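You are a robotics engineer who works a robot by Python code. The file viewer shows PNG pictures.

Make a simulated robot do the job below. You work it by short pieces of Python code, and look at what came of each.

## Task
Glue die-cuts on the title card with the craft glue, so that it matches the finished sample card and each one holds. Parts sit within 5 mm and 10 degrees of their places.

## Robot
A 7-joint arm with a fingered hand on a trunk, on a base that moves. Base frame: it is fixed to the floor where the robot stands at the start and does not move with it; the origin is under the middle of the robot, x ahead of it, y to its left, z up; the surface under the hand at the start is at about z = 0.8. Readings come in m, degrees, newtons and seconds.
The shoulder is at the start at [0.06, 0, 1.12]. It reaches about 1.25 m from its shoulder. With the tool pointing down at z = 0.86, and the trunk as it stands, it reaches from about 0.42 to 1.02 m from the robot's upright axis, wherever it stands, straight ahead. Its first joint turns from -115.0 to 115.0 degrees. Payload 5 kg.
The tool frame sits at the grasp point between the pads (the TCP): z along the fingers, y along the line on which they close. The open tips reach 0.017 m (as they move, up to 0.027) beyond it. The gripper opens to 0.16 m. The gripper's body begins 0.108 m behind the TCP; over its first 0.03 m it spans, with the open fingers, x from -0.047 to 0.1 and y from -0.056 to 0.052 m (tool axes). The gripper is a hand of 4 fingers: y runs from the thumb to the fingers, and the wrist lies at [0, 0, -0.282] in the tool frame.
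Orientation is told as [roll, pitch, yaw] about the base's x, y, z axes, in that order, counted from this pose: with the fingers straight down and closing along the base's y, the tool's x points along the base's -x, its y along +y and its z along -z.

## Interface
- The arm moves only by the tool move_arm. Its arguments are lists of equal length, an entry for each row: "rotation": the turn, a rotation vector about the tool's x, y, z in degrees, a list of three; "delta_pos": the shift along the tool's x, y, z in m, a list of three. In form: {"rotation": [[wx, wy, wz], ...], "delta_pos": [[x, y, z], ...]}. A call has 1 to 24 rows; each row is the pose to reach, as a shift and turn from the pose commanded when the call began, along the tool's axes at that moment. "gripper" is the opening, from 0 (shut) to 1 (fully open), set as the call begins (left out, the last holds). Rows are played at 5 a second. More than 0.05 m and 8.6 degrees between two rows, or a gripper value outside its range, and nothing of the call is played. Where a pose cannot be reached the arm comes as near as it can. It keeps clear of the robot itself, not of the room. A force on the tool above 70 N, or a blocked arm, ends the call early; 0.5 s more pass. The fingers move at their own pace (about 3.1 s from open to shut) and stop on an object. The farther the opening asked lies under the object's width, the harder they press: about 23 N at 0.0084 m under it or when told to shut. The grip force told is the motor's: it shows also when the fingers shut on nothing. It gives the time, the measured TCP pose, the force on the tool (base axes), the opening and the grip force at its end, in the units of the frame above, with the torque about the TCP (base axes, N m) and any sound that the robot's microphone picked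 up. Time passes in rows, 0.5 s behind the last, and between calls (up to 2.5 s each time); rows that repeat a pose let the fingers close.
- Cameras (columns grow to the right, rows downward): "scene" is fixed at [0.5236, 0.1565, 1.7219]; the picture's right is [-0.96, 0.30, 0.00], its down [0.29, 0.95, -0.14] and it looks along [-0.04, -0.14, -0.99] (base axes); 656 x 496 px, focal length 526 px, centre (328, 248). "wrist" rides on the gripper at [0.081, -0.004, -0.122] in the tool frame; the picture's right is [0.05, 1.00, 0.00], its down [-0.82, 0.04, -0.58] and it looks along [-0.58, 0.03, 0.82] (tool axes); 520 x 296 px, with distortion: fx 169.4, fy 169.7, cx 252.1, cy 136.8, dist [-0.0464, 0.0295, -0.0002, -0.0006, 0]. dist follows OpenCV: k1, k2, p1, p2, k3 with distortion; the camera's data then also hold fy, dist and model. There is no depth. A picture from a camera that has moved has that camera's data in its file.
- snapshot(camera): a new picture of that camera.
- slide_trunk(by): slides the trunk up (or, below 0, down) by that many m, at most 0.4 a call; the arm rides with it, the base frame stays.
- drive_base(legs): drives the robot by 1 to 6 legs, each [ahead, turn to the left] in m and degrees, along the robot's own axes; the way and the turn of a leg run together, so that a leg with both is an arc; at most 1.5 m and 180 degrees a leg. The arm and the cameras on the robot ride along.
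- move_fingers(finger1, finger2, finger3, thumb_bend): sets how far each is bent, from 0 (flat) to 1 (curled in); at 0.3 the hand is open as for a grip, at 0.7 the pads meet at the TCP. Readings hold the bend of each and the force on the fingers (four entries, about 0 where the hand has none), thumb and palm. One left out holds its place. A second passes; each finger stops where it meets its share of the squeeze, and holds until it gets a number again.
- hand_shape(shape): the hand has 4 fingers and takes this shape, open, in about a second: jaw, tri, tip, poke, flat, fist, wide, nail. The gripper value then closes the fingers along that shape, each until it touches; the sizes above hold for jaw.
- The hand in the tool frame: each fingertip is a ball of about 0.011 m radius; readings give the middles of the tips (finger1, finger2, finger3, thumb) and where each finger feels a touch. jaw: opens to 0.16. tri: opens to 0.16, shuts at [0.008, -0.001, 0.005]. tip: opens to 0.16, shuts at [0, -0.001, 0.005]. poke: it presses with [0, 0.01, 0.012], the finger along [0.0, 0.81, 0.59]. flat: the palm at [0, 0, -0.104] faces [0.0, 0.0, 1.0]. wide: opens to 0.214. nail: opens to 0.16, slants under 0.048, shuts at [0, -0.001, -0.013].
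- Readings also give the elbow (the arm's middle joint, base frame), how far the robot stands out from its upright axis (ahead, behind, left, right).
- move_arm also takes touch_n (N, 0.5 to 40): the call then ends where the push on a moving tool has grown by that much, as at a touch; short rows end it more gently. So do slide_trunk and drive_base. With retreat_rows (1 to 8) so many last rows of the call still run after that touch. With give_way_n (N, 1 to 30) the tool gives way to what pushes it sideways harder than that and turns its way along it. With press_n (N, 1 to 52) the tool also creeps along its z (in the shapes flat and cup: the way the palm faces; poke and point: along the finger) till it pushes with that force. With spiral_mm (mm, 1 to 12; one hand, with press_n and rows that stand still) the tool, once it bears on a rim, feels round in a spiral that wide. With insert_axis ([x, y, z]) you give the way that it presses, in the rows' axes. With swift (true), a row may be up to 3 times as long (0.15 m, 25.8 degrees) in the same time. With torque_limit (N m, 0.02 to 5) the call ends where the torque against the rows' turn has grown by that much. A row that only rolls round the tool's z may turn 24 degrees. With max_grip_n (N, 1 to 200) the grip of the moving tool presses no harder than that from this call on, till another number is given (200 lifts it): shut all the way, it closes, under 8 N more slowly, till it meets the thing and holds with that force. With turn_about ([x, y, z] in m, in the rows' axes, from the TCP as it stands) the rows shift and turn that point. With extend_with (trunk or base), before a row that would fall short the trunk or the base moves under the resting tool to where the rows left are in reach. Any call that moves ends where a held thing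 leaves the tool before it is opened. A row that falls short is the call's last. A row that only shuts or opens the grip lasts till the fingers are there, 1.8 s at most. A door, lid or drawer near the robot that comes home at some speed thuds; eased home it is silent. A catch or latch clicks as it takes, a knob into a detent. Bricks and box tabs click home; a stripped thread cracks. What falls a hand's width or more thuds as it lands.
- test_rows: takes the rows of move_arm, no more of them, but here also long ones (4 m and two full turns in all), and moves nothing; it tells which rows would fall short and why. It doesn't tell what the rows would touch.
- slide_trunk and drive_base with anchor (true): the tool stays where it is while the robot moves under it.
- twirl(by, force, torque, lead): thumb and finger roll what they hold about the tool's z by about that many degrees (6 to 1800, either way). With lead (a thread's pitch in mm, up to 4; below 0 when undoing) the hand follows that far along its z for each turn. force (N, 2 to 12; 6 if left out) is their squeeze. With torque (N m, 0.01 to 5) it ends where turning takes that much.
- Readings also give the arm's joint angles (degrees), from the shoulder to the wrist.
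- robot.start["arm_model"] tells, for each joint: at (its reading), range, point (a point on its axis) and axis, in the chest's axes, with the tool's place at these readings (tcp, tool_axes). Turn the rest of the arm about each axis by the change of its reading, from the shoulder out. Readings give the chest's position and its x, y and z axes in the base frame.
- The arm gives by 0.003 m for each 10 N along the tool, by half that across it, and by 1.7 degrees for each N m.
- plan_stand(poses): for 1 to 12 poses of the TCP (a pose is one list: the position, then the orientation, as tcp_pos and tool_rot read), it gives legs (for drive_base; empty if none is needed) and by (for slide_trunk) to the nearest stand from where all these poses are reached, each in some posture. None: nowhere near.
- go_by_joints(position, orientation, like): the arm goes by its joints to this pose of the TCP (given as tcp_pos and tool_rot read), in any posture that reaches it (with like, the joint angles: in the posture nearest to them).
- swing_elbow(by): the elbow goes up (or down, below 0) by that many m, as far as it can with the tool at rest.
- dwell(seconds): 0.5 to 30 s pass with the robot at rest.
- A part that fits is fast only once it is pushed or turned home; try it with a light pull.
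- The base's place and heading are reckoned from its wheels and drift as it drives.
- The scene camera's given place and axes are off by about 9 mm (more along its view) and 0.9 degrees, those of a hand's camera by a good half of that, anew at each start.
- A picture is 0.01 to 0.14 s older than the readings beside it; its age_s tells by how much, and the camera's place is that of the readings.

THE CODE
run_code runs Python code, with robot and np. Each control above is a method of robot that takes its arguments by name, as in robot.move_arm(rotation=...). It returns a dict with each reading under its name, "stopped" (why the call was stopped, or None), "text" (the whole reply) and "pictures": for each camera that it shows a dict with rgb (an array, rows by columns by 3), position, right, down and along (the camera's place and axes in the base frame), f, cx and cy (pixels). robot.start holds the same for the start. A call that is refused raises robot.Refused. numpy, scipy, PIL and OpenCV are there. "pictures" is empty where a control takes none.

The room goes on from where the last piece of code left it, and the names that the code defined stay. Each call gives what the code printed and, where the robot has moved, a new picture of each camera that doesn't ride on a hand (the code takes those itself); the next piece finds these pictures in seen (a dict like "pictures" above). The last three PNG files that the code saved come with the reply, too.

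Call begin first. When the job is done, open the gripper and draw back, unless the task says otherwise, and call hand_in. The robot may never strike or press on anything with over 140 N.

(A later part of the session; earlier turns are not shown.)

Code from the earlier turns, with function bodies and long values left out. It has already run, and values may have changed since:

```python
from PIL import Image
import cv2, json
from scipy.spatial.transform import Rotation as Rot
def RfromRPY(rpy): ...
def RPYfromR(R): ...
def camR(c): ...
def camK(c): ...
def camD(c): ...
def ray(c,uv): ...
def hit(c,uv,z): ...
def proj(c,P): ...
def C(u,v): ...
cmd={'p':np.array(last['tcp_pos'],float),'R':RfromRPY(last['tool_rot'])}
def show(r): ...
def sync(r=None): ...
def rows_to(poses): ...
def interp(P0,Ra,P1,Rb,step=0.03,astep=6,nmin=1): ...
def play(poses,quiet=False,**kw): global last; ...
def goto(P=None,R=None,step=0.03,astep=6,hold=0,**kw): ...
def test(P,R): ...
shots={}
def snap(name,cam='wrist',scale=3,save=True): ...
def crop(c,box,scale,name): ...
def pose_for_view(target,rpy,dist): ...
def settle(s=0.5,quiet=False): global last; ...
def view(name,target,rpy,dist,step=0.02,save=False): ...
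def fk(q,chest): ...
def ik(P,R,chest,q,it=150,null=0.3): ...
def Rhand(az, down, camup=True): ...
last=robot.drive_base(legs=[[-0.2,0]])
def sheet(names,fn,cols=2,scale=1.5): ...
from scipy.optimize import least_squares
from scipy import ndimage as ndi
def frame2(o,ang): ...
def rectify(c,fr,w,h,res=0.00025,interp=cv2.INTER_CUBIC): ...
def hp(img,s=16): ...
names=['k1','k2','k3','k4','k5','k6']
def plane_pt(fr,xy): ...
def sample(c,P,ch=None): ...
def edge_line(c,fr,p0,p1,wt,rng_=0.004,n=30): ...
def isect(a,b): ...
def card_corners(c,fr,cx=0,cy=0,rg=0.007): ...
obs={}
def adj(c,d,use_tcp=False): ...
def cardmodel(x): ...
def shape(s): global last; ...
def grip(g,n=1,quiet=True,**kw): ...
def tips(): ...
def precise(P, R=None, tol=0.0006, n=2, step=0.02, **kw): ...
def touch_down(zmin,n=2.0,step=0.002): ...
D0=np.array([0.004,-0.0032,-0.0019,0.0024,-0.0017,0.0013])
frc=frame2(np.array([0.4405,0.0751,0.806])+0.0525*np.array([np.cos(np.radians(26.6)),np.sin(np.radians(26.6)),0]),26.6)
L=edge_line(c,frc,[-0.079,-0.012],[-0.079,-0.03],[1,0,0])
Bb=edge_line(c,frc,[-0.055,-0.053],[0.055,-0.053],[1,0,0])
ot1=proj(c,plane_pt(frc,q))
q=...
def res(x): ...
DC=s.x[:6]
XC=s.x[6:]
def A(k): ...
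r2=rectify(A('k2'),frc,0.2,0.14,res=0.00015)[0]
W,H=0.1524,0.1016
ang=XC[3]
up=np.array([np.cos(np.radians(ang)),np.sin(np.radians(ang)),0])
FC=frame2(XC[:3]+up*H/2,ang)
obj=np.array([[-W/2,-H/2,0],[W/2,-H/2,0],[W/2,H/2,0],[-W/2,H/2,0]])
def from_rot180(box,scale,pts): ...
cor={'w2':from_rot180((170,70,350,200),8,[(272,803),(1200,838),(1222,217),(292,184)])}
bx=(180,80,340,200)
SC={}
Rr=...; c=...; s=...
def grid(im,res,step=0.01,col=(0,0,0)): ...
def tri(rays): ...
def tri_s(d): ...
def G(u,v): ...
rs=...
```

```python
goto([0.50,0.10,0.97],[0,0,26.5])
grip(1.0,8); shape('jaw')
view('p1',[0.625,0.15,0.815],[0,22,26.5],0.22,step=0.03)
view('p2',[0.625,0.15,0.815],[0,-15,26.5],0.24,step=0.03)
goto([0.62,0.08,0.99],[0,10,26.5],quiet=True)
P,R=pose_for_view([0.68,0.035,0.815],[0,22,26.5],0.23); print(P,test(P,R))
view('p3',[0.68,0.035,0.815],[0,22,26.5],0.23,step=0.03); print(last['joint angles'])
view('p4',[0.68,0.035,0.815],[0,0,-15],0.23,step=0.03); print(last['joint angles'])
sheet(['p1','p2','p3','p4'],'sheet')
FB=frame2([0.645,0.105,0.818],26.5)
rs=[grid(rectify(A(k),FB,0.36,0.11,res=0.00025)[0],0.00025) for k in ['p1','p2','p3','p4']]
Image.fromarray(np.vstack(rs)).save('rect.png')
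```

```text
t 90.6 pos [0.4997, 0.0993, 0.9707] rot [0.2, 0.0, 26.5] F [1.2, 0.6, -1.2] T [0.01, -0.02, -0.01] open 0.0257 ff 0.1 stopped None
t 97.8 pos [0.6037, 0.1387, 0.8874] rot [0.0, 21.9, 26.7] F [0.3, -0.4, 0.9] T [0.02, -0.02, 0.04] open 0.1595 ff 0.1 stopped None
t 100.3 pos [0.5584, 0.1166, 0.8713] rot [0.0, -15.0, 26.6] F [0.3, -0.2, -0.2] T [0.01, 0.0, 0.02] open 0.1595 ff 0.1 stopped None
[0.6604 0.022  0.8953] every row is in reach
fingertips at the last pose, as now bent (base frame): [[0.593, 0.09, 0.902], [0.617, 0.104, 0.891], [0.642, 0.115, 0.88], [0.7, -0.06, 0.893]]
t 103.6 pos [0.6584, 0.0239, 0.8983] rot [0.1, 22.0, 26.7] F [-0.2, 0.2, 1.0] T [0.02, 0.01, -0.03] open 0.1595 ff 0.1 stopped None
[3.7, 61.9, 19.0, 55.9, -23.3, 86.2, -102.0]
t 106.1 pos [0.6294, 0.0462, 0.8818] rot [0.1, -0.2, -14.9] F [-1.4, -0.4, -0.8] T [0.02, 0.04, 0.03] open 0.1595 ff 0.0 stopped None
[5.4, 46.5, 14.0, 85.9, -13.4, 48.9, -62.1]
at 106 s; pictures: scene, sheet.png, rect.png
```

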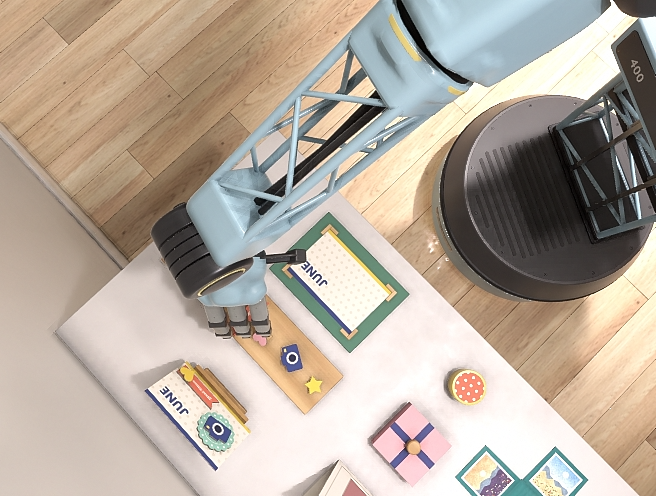

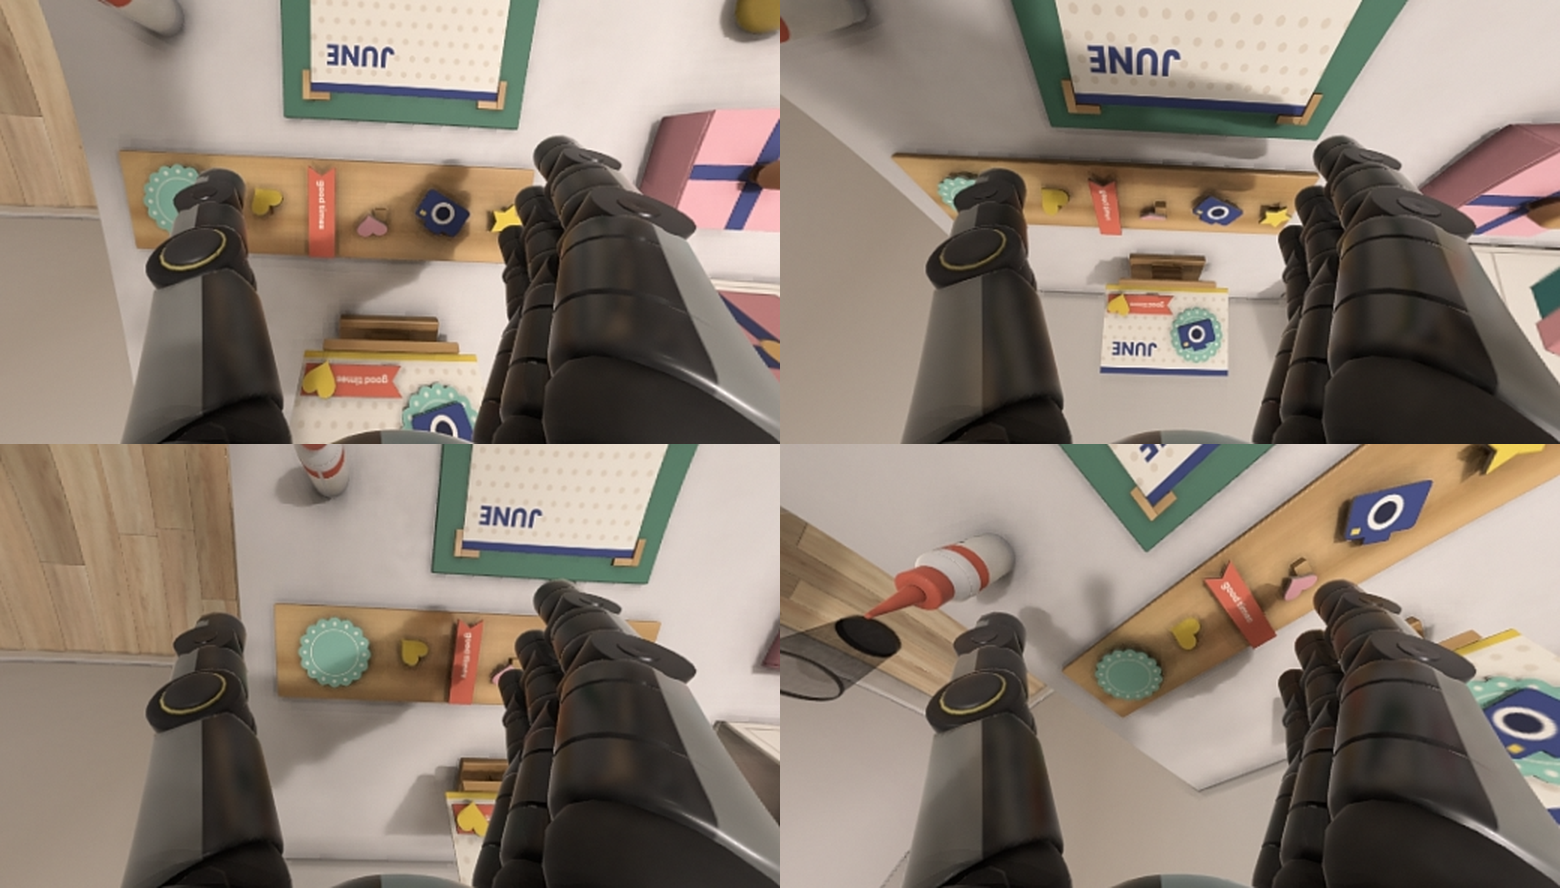

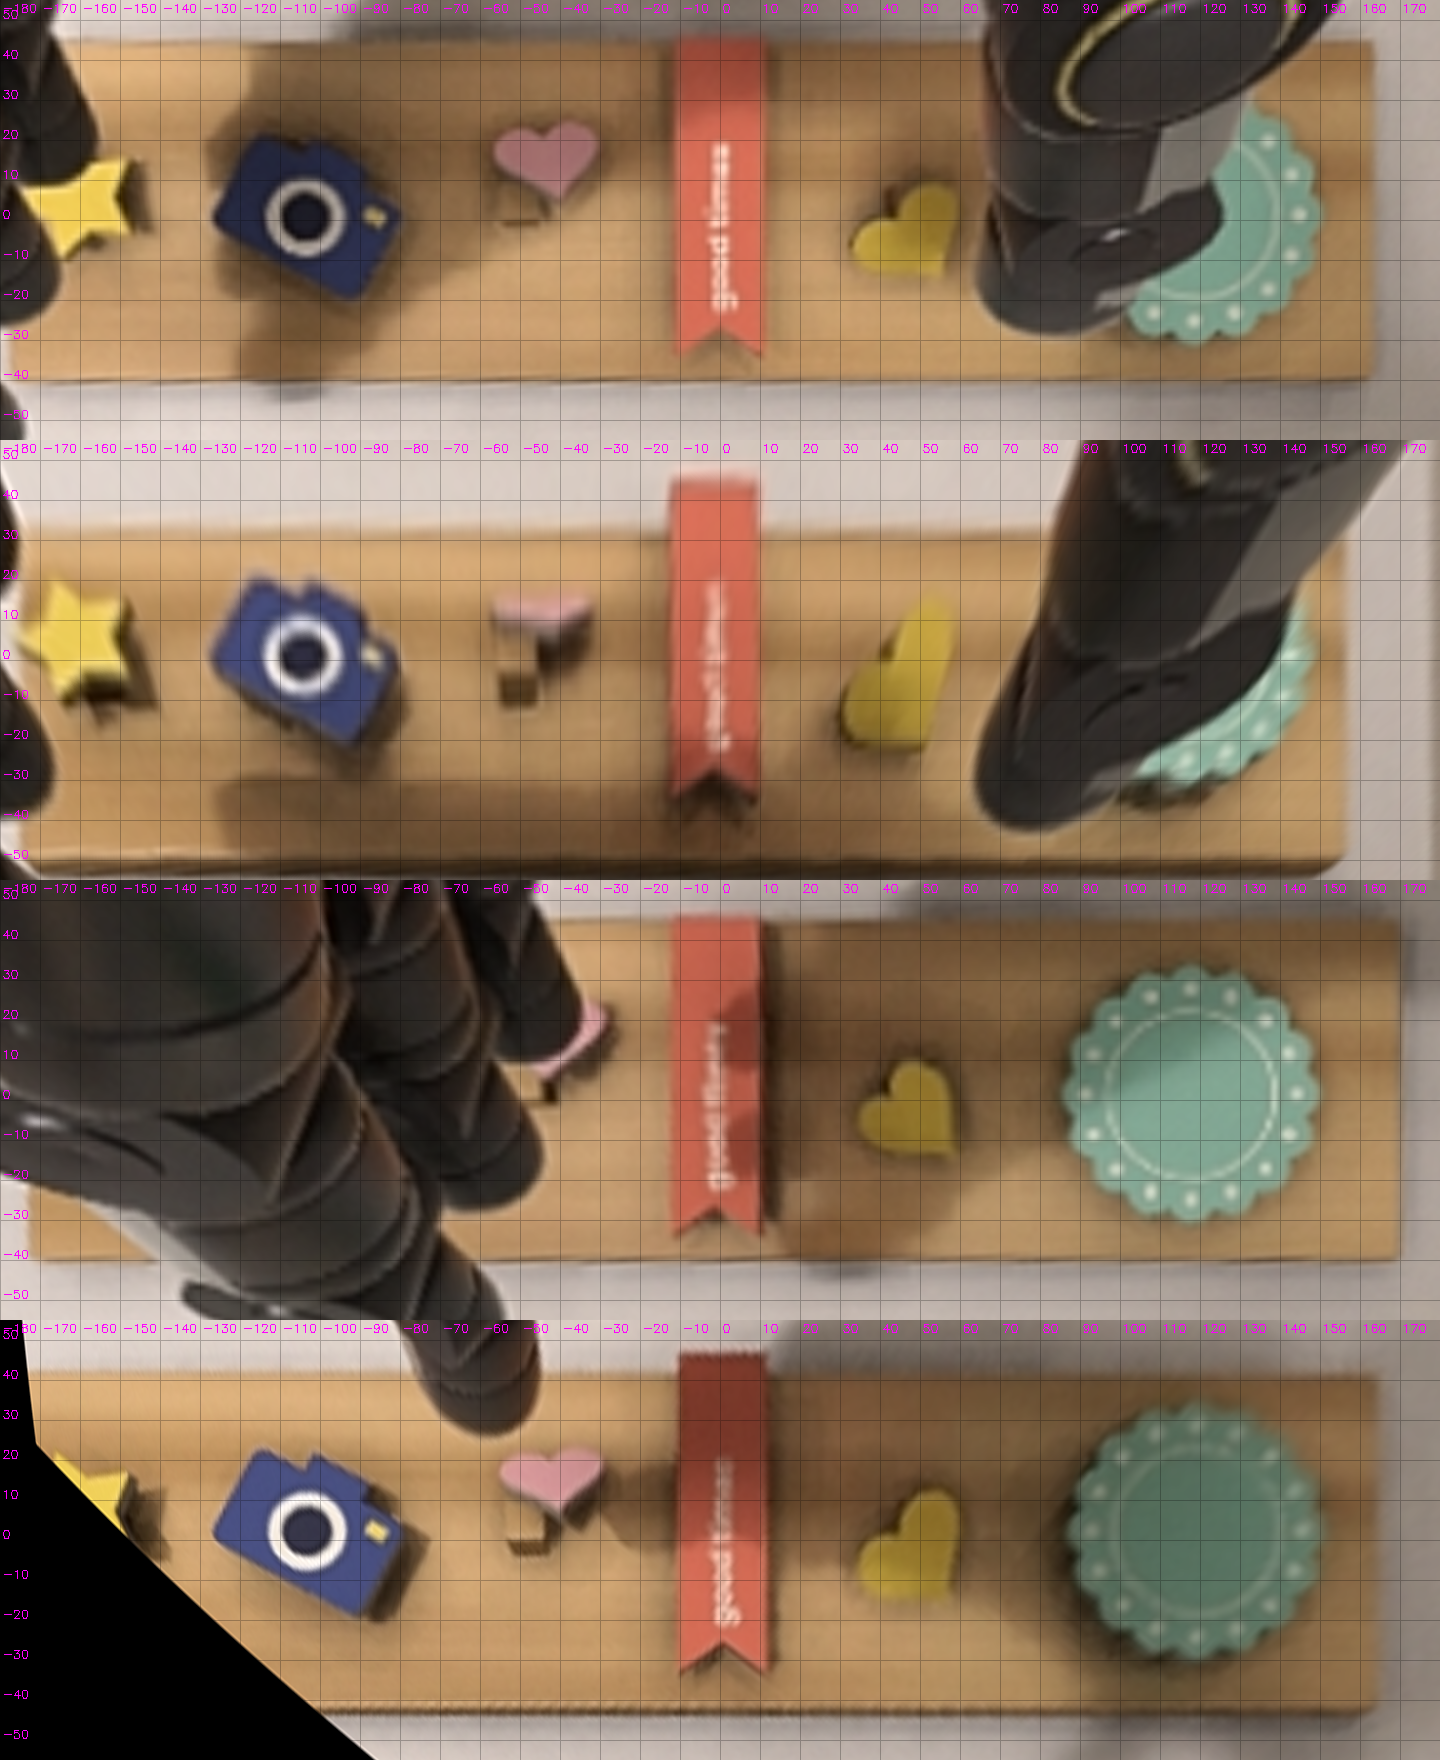

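```python
from scipy.optimize import minimize
def resample(poly,n):
    p=np.vstack([poly,poly[:1]]); s=np.r_[0,np.cumsum(np.linalg.norm(np.diff(p,axis=0),axis=1))]
    t=(np.arange(n)+.5)*s[-1]/n
    return np.c_[np.interp(t,s,p[:,0]),np.interp(t,s,p[:,1])]
def rot2(a): a=np.radians(a); return np.array([[np.cos(a),-np.sin(a)],[np.sin(a),np.cos(a)]])
def score(rgb,part):
    a=rgb.astype(float)+4; r,g,b=a[...,0],a[...,1],a[...,2]; s=r+g+b
    if part=='heart': return np.clip(((g-b)/r-0.36)/0.18,0,1)
    if part=='banner': return np.clip(((r-g)/r-0.30)/0.17,0,1)
    if part=='doily': return np.clip(((g-r)/g+0.12)/0.28,0,1)
    if part=='camera': return np.clip(((b-g)/(b+g)+0.08)/0.25,0,1)
res_=0.0001
im6=rectify(A('w2'),(SC['w2'][0]+0.0063*SC['w2'][3],)+SC['w2'][1:3],0.16,0.11,res=res_)[0]
def contour_of(mask,seed):
    lab,n=ndi.label(mask); m=lab==lab[int(549.5-seed[1]*10),int(799.5+seed[0]*10)]
    m=ndi.binary_fill_holes(m)
    cs=max(cv2.findContours(m.astype(np.uint8),cv2.RETR_EXTERNAL,cv2.CHAIN_APPROX_NONE)[0],key=len)[:,0].astype(float)
    cy,cx=ndi.center_of_mass(m)
    return np.c_[(cs[:,0]-799.5)/10,(549.5-cs[:,1])/10],np.array([(cx-799.5)/10,(549.5-cy)/10]),m.sum()/100
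hs=score(im6,'heart'); mk=hs>0.55; mk[int(549.5+43.3*10):]=False
hc,hcen,har=contour_of(mk,(58,-28)); print('heart centroid',hcen,har)
cc,ccen,car=contour_of(score(im6,'camera')>0.5,(-52,0)); print('cam centroid',ccen,car)
import matplotlib
```

```text
heart centroid [ 57.7461 -27.5483] 269.96
cam centroid [-37.1929   3.0417] 1150.61
Traceback (most recent call last):
  File "code23", line 25, in <module>
    import matplotlib
ModuleNotFoundError: No module named 'matplotlib'
at 106 s; pictures: none, as the robot has not moved
```

```python
hl=(hc-hcen)@rot2(-15); cl=(cc-np.array([-37,2.2]))@rot2(15)
im=np.full((600,1200,3),255,np.uint8)
cv2.polylines(im,[np.int32(np.c_[hl[:,0]*10+300,300-hl[:,1]*10])],True,(200,0,0),1)
cv2.polylines(im,[np.int32(np.c_[-hl[:,0]*10+300,300-hl[:,1]*10])],True,(0,150,0),1)
cv2.polylines(im,[np.int32(np.c_[cl[:,0]*10+900,300-cl[:,1]*10])],True,(0,0,200),1)
Image.fromarray(np.hstack([grid(im[:,:600],0.0001,0.005),grid(im[:,600:],0.0001,0.005)])).save('outl.png')
```

```text
at 106 s; pictures: outl.png
```

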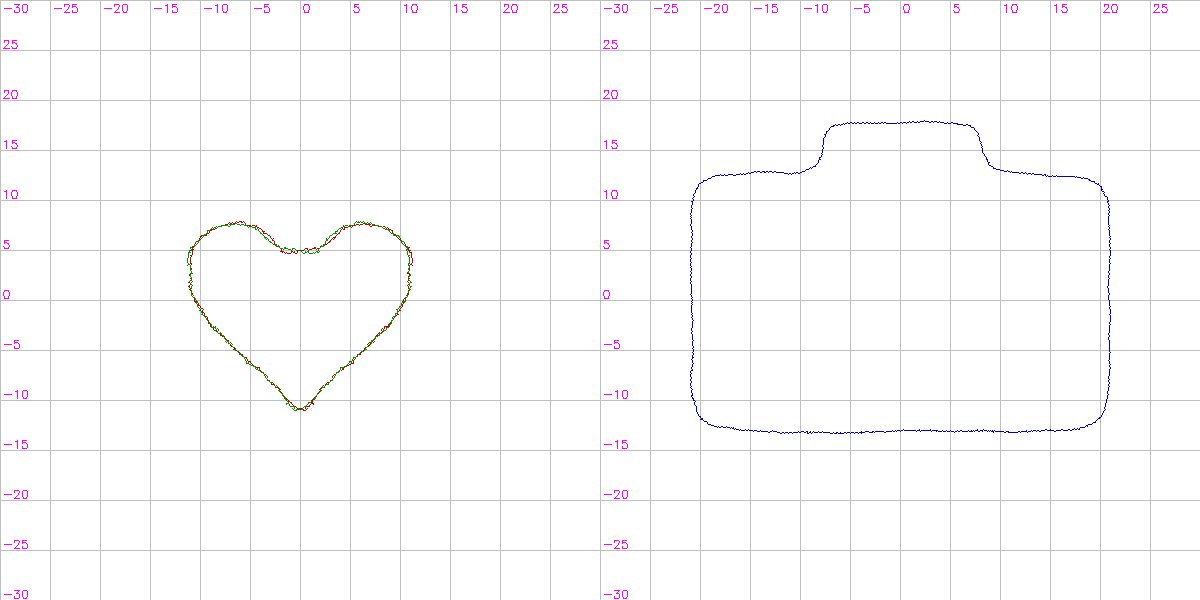

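```python
def heart_poly(r=7.3,cx=6.0,cy=3.0,tip=-14.6):
    m=np.zeros((600,600),np.uint8); S=10
    for sx in (-1,1):
        mm=np.zeros_like(m); cv2.circle(mm,(int(300+sx*cx*S),int(300-cy*S)),int(r*S),1,-1)
        pts=np.vstack([np.argwhere(mm)[:,::-1],[[300,int(300-tip*S)]]]).astype(np.int32)
        cv2.fillConvexPoly(m,cv2.convexHull(pts),1)
    cs=max(cv2.findContours(m,cv2.RETR_EXTERNAL,cv2.CHAIN_APPROX_NONE)[0],key=len)[:,0].astype(float)
    p=np.c_[(cs[:,0]-300)/S,(300-cs[:,1])/S]
    return ndi.gaussian_filter1d(p,3,axis=0,mode='wrap')
def ccw(p): return p if np.sum(p[:,0]*np.roll(p[:,1],-1)-p[:,1]*np.roll(p[:,0],-1))>0 else p[::-1]
th=np.linspace(0,2*np.pi,320,endpoint=False); ph=(th+np.pi/16)%(np.pi/8)-np.pi/16
rr=26.2*np.cos(ph)+np.sqrt(np.clip(5.8**2-(26.2*np.sin(ph))**2,0,None))
POLY={'heart':ccw(heart_poly()),'doily':np.c_[rr*np.cos(th),rr*np.sin(th)],
 'banner':ccw(np.array([(-40,11),(40,11),(40,-11),(-40,-11),(-33,0.)])),
 'camera':ccw(np.array([(-21,-12),(-20,-13),(20,-13),(21,-12),(21,12),(20,13),(8,13),(8,18),(-8,18),(-8,13),(-20,13),(-21,12.)]))}
POLY={k:resample(v,160)/1000 for k,v in POLY.items()}
GOAL={'doily':(-0.0373,0.0041,0,1),'banner':(0.032,-0.029,0,1),'camera':(-0.037,0.0022,15,2),'heart':(0.0578,-0.0277,-15,2)}
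def part_pts(part,t,Rm,P2=None):
    P2=POLY[part] if P2 is None else P2
    return np.c_[P2,np.zeros(len(P2))]@Rm.T+t
def overlay(c,items,pad=14,scale=10,size=None):
    uv=np.vstack([proj(c,P) for P in items]); ctr=(uv.min(0)+uv.max(0))/2
    hw=size or int((uv.max(0)-uv.min(0)).max()/2+pad)
    M=np.array([[scale,0,hw*scale-ctr[0]*scale],[0,scale,hw*scale-ctr[1]*scale]],float)
    im=cv2.warpAffine(c['rgb'],M,(2*hw*scale,2*hw*scale),flags=cv2.INTER_CUBIC)
    for u,v in uv@M[:,:2].T+M[:,2]: cv2.circle(im,(int(round(u)),int(round(v))),1,(0,255,255),-1)
    return im
def Rz(a): return Rot.from_euler('z',a,degrees=True).as_matrix()
its=[]
o,ex,ey,ez=SC['w2']; Rs=np.array([ex,ey,ez]).T
for k,(x,y,a,l) in GOAL.items(): its.append(part_pts(k,o+Rs@[x,y,0.0031*l],Rs@Rz(a)))
Image.fromarray(overlay(A('w2'),its,pad=4)).rotate(180).save('ov.png')
def normals(P2):
    d=np.roll(P2,-1,0)-np.roll(P2,1,0); n=np.c_[d[:,1],-d[:,0]]; return n/np.linalg.norm(n,axis=1,keepdims=True)
def fit_part(part,views,t0,R0_,free='xyza',offs=(0.003,0.0015),sel=None):
    P2=POLY[part]; N=normals(P2)
    if sel is not None: P2,N=P2[sel],N[sel]
    S={i:ndi.gaussian_filter(score(c['rgb'],part),0.5) for i,c in enumerate(views)}
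    idx=['xyzapq'.index(f) for f in free]
    def pose(v):
        x=np.zeros(6); x[idx]=v
        return np.array(t0)+x[:3]/1000,R0_@Rot.from_euler('zxy',x[3:]*3,degrees=True).as_matrix()
    def cost(v,off):
        t,Rm=pose(v); tot=0
        for i,c in enumerate(views):
            for sg in (1,-1):
              for o_ in (off,off/2):
                uv=proj(c,part_pts(part,t,Rm,P2-sg*o_*N))
                tot-=sg*ndi.map_coordinates(S[i],[uv[:,1],uv[:,0]],order=1,mode='nearest').mean()
        return tot/len(views)/2
    v=np.zeros(len(idx))
    for off in offs:
        s=minimize(cost,v,args=(off,),method='Nelder-Mead',options=dict(initial_simplex=np.vstack([v,v+np.eye(len(v))*off*600]),xatol=0.02,fatol=1e-5,maxiter=1500)); v=s.x
    t,Rm=pose(v); return t,Rm,-s.fun
RB=np.array([FB[1],FB[2],[0,0,1]]).T
PS={}
for part,vs,xy,a,free in [('doily',['p3','p4'],(118,1.5),0,'xya'),('banner',['p1','p2','p3','p4'],(0,5.5),90,'xyza'),('camera',['p1','p2','p4','k2'],(-103.5,1.5),-30,'xyza')]:
    t,Rm,q=fit_part(part,[A(k) for k in vs],plane_pt(FB,np.array(xy)/1000),RB@Rz(a),free)
    PS[part]=(t,Rm); print(part,t,RB.T@(t-FB[0]),np.degrees(np.arctan2(Rm[1,0],Rm[0,0])),q)
vs=['p1','p2','p3','p4','k1','k3','k4','k5']
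t,Rm,q=fit_part('heart',[A(k) for k in vs],plane_pt(FB,[0.047,-0.003]),RB@Rz(40)@Rot.from_euler('xy',[20,-25],degrees=True).as_matrix(),'xyzapq',offs=(0.004,0.003,0.0015))
PS['heart']=(t,Rm); print(t,RB.T@(t-FB[0]),RB.T@Rm,q,'tilt',np.degrees(np.arccos(Rm[2,2])))
hp_=part_pts('heart',t,Rm); print(hp_[:,2].min(),hp_[:,2].max())
ims=[overlay(A(k),[hp_],size=18) for k in vs]
Image.fromarray(np.vstack([np.hstack(ims[:4]),np.hstack(ims[4:])])).save('hov.png')
```

```text
doily [0.699  0.0001 0.818 ] [0.1179 0.0015 0.    ] -63.323289018399045 0.49583821113705756
banner [0.6505 0.1076 0.8163] [ 0.0001  0.0061 -0.0017] 26.220366910754148 0.45606124615635935
camera [0.6003 0.1978 0.818 ] [-0.1029  0.0014  0.    ] -91.8334787174852 0.5050580709661
[0.6633 0.0607 0.8142] [ 0.0478 -0.0034 -0.0038] [[ 0.6175 -0.7855 -0.0403]
 [ 0.4667  0.4071 -0.7852]
 [ 0.6332  0.4661  0.618 ]] 0.18691582989264352 tilt 51.83246243106581
0.8060896407978367 0.8251426453556363
at 106 s; pictures: ov.png, hov.png
```

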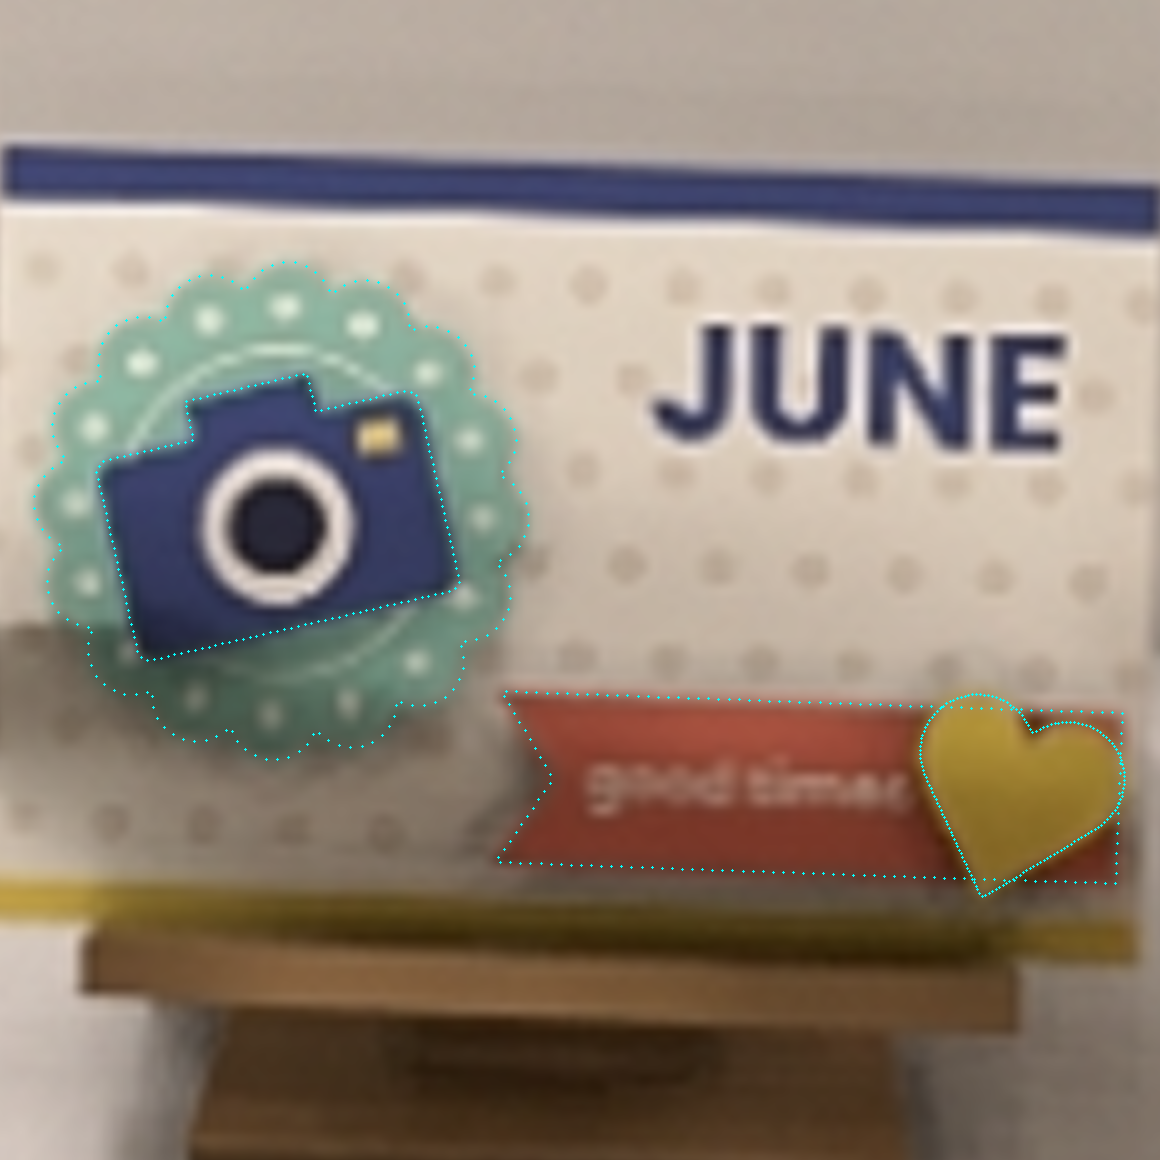

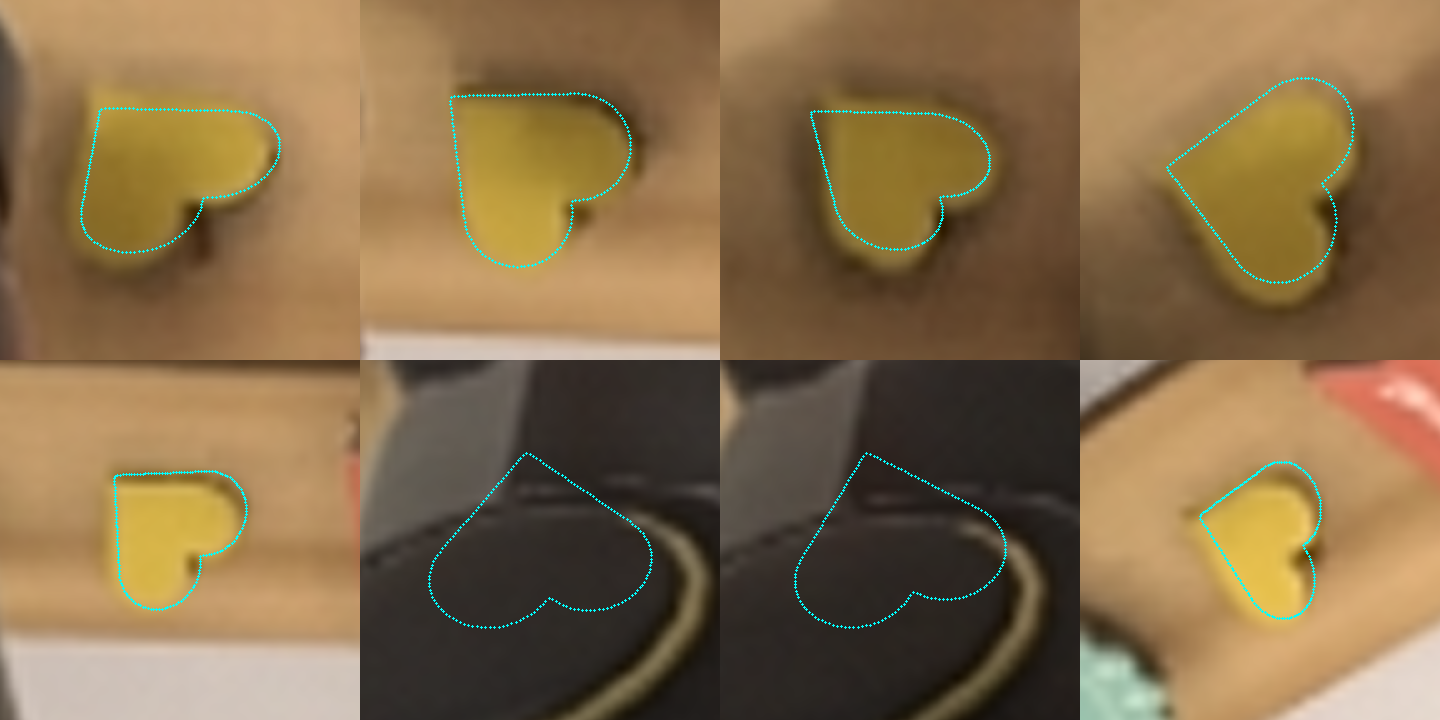

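```python
Hh=[0.663,0.061,0.814]
goto(cmd['p']+[0,0,0.04],quiet=True)
view('h1',Hh,[0,0,-55],0.215,step=0.03); print(last['joint angles'])
view('h2',Hh,[0,30,-20],0.20,step=0.03)
view('h3',Hh,[0,0,26],0.195,step=0.03)
goto(cmd['p']+[0,0,0.10],quiet=True)
P,R=pose_for_view(Hh,[0,5,100],0.27); print(P,test(P,R))
goto([P[0],P[1],0.97],R,quiet=True)
view('h4',Hh,[0,5,100],0.27,step=0.03); print(last['joint angles'])
ims=[overlay(A(k),[hp_],size=30,scale=12) for k in ['h1','h2','h3','h4']]
Image.fromarray(np.vstack([np.hstack(ims[:2]),np.hstack(ims[2:])])).rotate(180).save('hov.png')
```

```text
t 109.2 pos [0.636, 0.0971, 0.8684] rot [-0.2, 0.1, -54.8] F [0.0, -0.6, -0.6] T [-0.01, -0.02, -0.02] open 0.1595 ff 0.0 stopped None
[-4.5, 48.0, 4.6, 83.4, -4.6, 48.9, -24.8]
t 111.8 pos [0.6536, 0.0646, 0.8673] rot [0.2, 29.9, -20.0] F [0.1, -0.1, 0.6] T [0.04, 0.03, 0.0] open 0.1595 ff 0.1 stopped None
t 114.8 pos [0.6345, 0.0471, 0.8525] rot [0.2, 0.1, 26.2] F [0.4, 0.1, 0.5] T [-0.01, 0.01, 0.02] open 0.1595 ff 0.1 stopped None
[ 0.6785 -0.0033  0.9185] every row is in reach
fingertips at the last pose, as now bent (base frame): [[0.595, -0.048, 0.917], [0.588, -0.018, 0.914], [0.584, 0.011, 0.911], [0.77, 0.014, 0.916]]
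t 120.3 pos [0.6808, -0.0021, 0.9208] rot [-0.1, 5.1, 100.1] F [0.1, 1.0, -0.2] T [-0.01, -0.03, -0.01] open 0.1595 ff 0.1 stopped None
[18.8, 53.2, 36.2, 75.9, -38.3, 62.3, -165.7]
at 120 s; pictures: scene, hov.png
```

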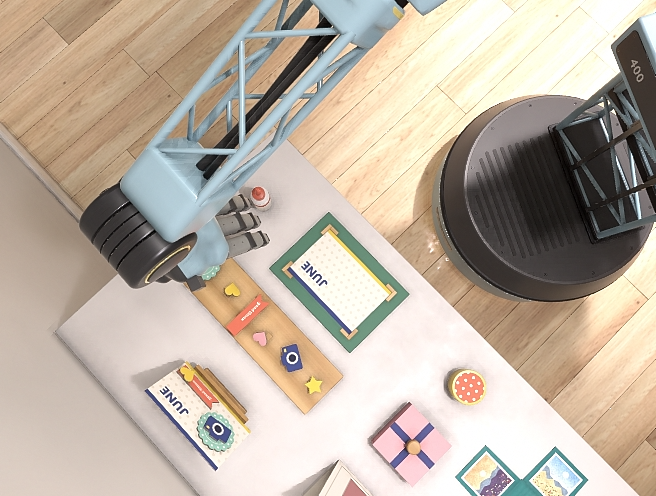

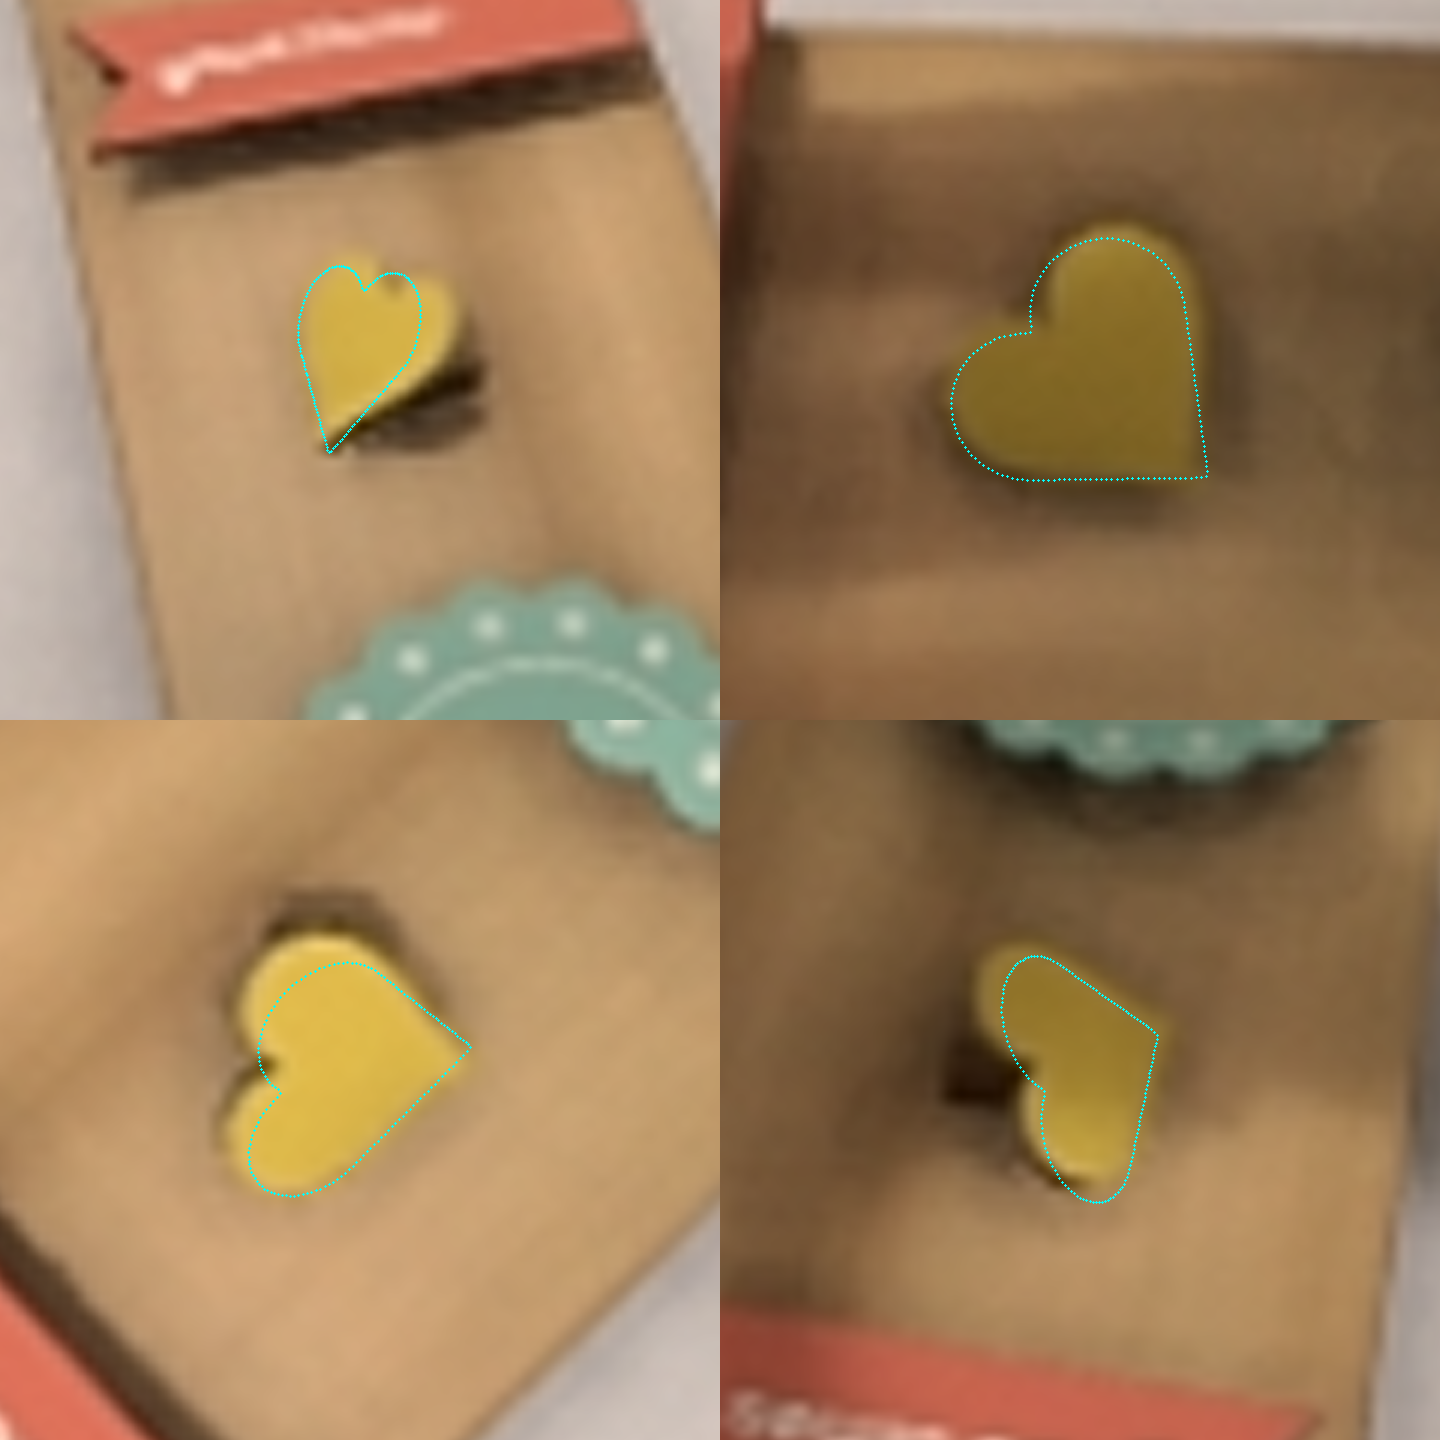

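```python
def score(rgb,part):
    a=rgb.astype(float)+4; r,g,b=a[...,0],a[...,1],a[...,2]; s=r+g+b
    if part=='heart': return np.clip(((g-b)/r-0.27)/0.26,0,1)
    if part=='banner': return np.clip(((r-g)/r-0.27)/0.2,0,1)
    if part=='doily': return np.clip(((g-r)/g+0.12)/0.28,0,1)
    if part=='camera': return np.clip(((b-g)/(b+g)+0.12)/0.3,0,1)
vs=['p1','p2','p3','p4','h1','h2','h3','h4']
t,Rm=PS['heart']
t,Rm,q=fit_part('heart',[A(k) for k in vs],t,RB@Rot.from_euler('x',38,degrees=True).as_matrix()@Rz(48),'xyzapq',offs=(0.003,0.002,0.002))
PS['heart']=(t,Rm); print(t,RB.T@(t-FB[0]),RB.T@Rm,q,'tilt',np.degrees(np.arccos(Rm[2,2])))
hp_=part_pts('heart',t,Rm); print(hp_[:,2].min(),hp_[:,2].max())
hb=(hp_-FB[0])@RB*1000; print(hb.min(0),hb.max(0)); print(hb[::8].round(1))
ims=[overlay(A(k),[hp_],size=18) for k in vs]
Image.fromarray(np.vstack([np.hstack(ims[:4]),np.hstack(ims[4:])])).save('hov.png')
# bottle
def bottle_pts(xy,z0=0.80):
    out=[]
    th=np.linspace(0,2*np.pi,24)
    for z,r in [(0,0.015),(0.06,0.015),(0.069,0.0105),(0.082,0.0105),(0.108,0.0005)]:
        out.append(np.c_[xy[0]+r*np.cos(th),xy[1]+r*np.sin(th),np.full(24,z0+z)])
    return np.vstack(out)
ims=[cv2.resize(overlay(A(k),[bottle_pts([0.577,-0.08])],size=55,scale=4),(440,440)) for k in ['g2','g3','k1','k2','k6','p4']]
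Image.fromarray(np.vstack([np.hstack(ims[:3]),np.hstack(ims[3:])])).save('bov.png')
```

```text
[0.6638 0.0611 0.8152] [ 0.0477 -0.0028 -0.0028] [[ 0.6477 -0.7362 -0.1963]
 [ 0.5082  0.6094 -0.6086]
 [ 0.5677  0.2944  0.7688]] 0.3792599479460531 tilt 39.752127028158576
0.808052843876221 0.8241863488227624
[ 34.4955 -11.5824  -9.9472] [58.3841  7.8851  6.1863]
[[ 35.8   0.   -3.6]
 [ 34.5  -2.8  -6.1]
 [ 35.4  -5.9  -8.4]
 [ 38.1  -8.5  -9.8]
 [ 41.9  -9.7  -9.8]
 [ 45.9 -10.2  -9.1]
 [ 49.9 -10.7  -8.5]
 [ 53.9 -11.1  -7.8]
 [ 57.8 -11.6  -7.2]
 [ 58.   -8.7  -4.9]
 [ 57.6  -5.5  -2.4]
 [ 57.1  -2.3   0. ]
 [ 56.7   0.9   2.4]
 [ 55.6   4.1   4.7]
 [ 52.9   6.7   6. ]
 [ 49.1   7.9   6. ]
 [ 45.3   7.3   4.6]
 [ 42.9   5.2   2.3]
 [ 42.3   2.1  -0.3]
 [ 38.9   1.6  -1.5]]
at 120 s; pictures: hov.png, bov.png
```

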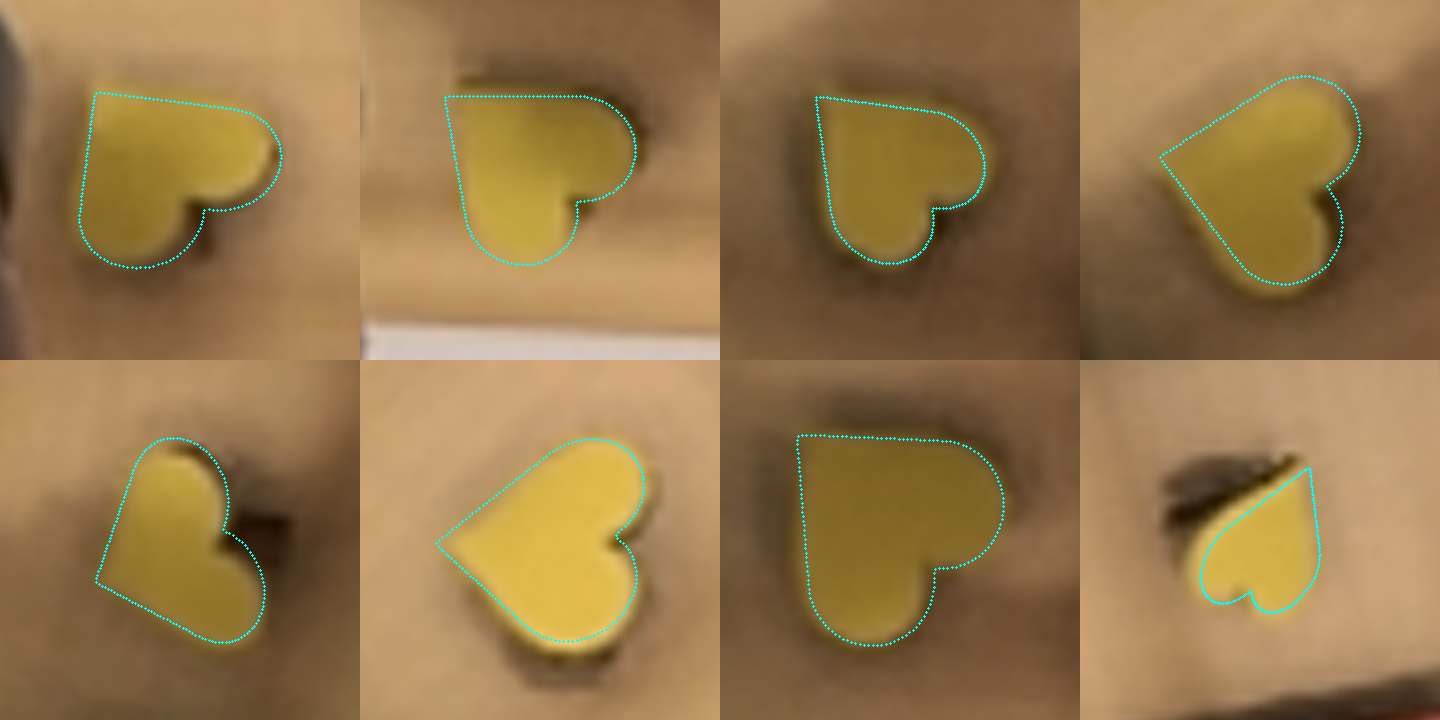

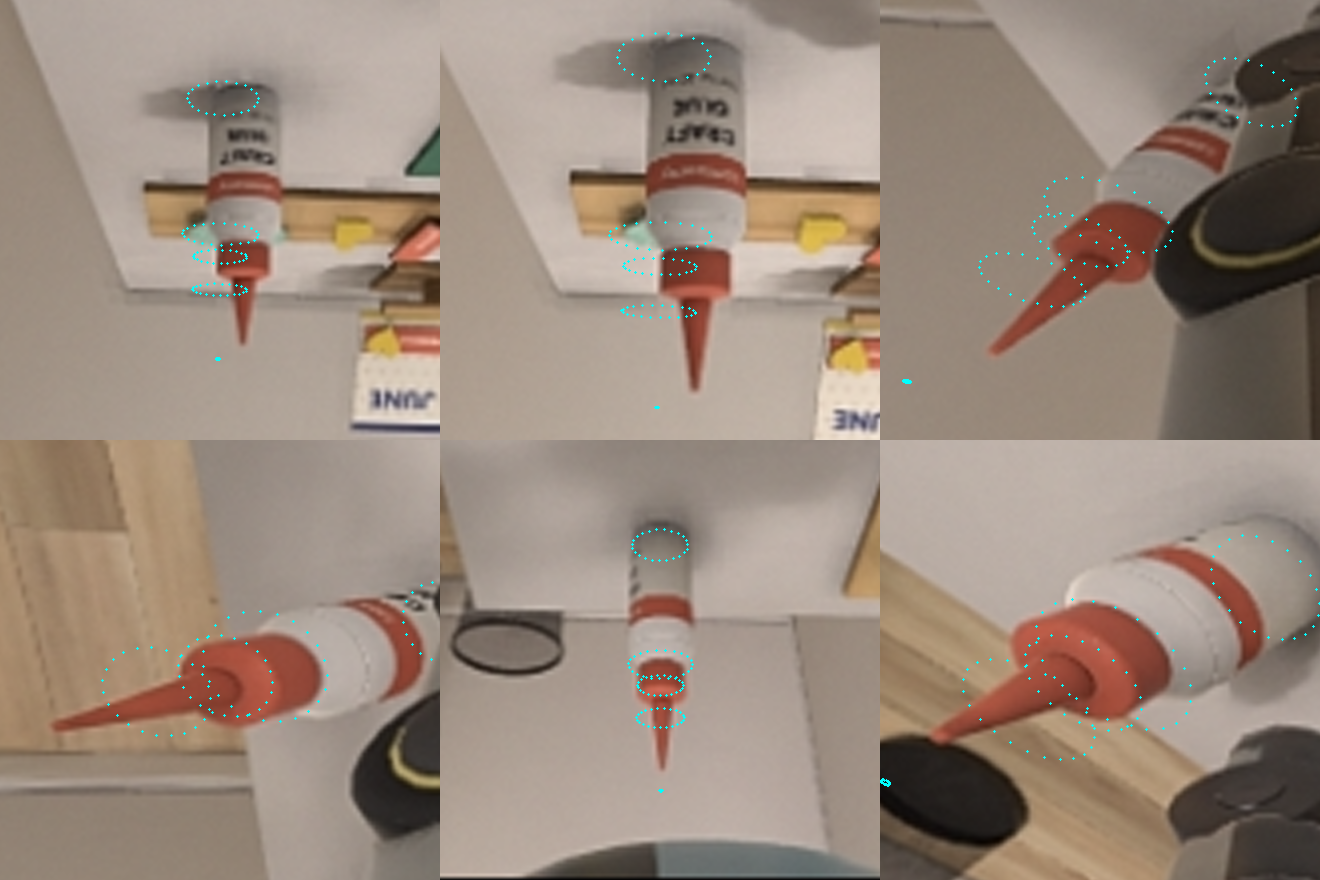

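```python
def unov(k,u,v,items,hw,scale):
    uv=np.vstack([proj(A(k),P) for P in items]); ctr=(uv.min(0)+uv.max(0))/2
    return np.array([(u-hw*scale)/scale+ctr[0],(v-hw*scale)/scale+ctr[1]])
it=[bottle_pts([0.577,-0.08])]
tipuv={'g2':(242,346),'g3':(694-440,391),'k1':(990-880,354),'k2':(53,727-440),'k6':(662-440,770-440),'p4':(934-880,741-440)}
rays=[(A(k)['position'],ray(A(k),unov(k,*uv,it,55,4))[0]) for k,uv in tipuv.items()]
BT,e=tri(rays); print(BT,np.array(e)*1000)
def bottle_pts(xy,z0=0.80):
    out=[]
    th=np.linspace(0,2*np.pi,24)
    for z,r in [(0,0.014),(0.054,0.014),(0.062,0.0095),(0.074,0.0095),(BT[2]-0.8,0.0005)]:
        out.append(np.c_[xy[0]+r*np.cos(th),xy[1]+r*np.sin(th),np.full(24,z0+z)])
    return np.vstack(out)
ims=[cv2.resize(overlay(A(k),[bottle_pts(BT)],size=55,scale=4),(440,440)) for k in ['g2','g3','k1','k2','k6','p4']]
Image.fromarray(np.vstack([np.hstack(ims[:3]),np.hstack(ims[3:])])).save('bov.png')
Image.fromarray(grid(rectify(A('g3'),(np.r_[BT[:2],0.85],FC[1],np.array([0,0,1.])),0.08,0.12,res=0.000125)[0],0.000125)).save('brect.png')
```

```text
[ 0.5729 -0.0716  0.9035] [0.4286 0.8675 1.4099 0.8396 0.5316 0.8016]
at 120 s; pictures: bov.png, brect.png
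```

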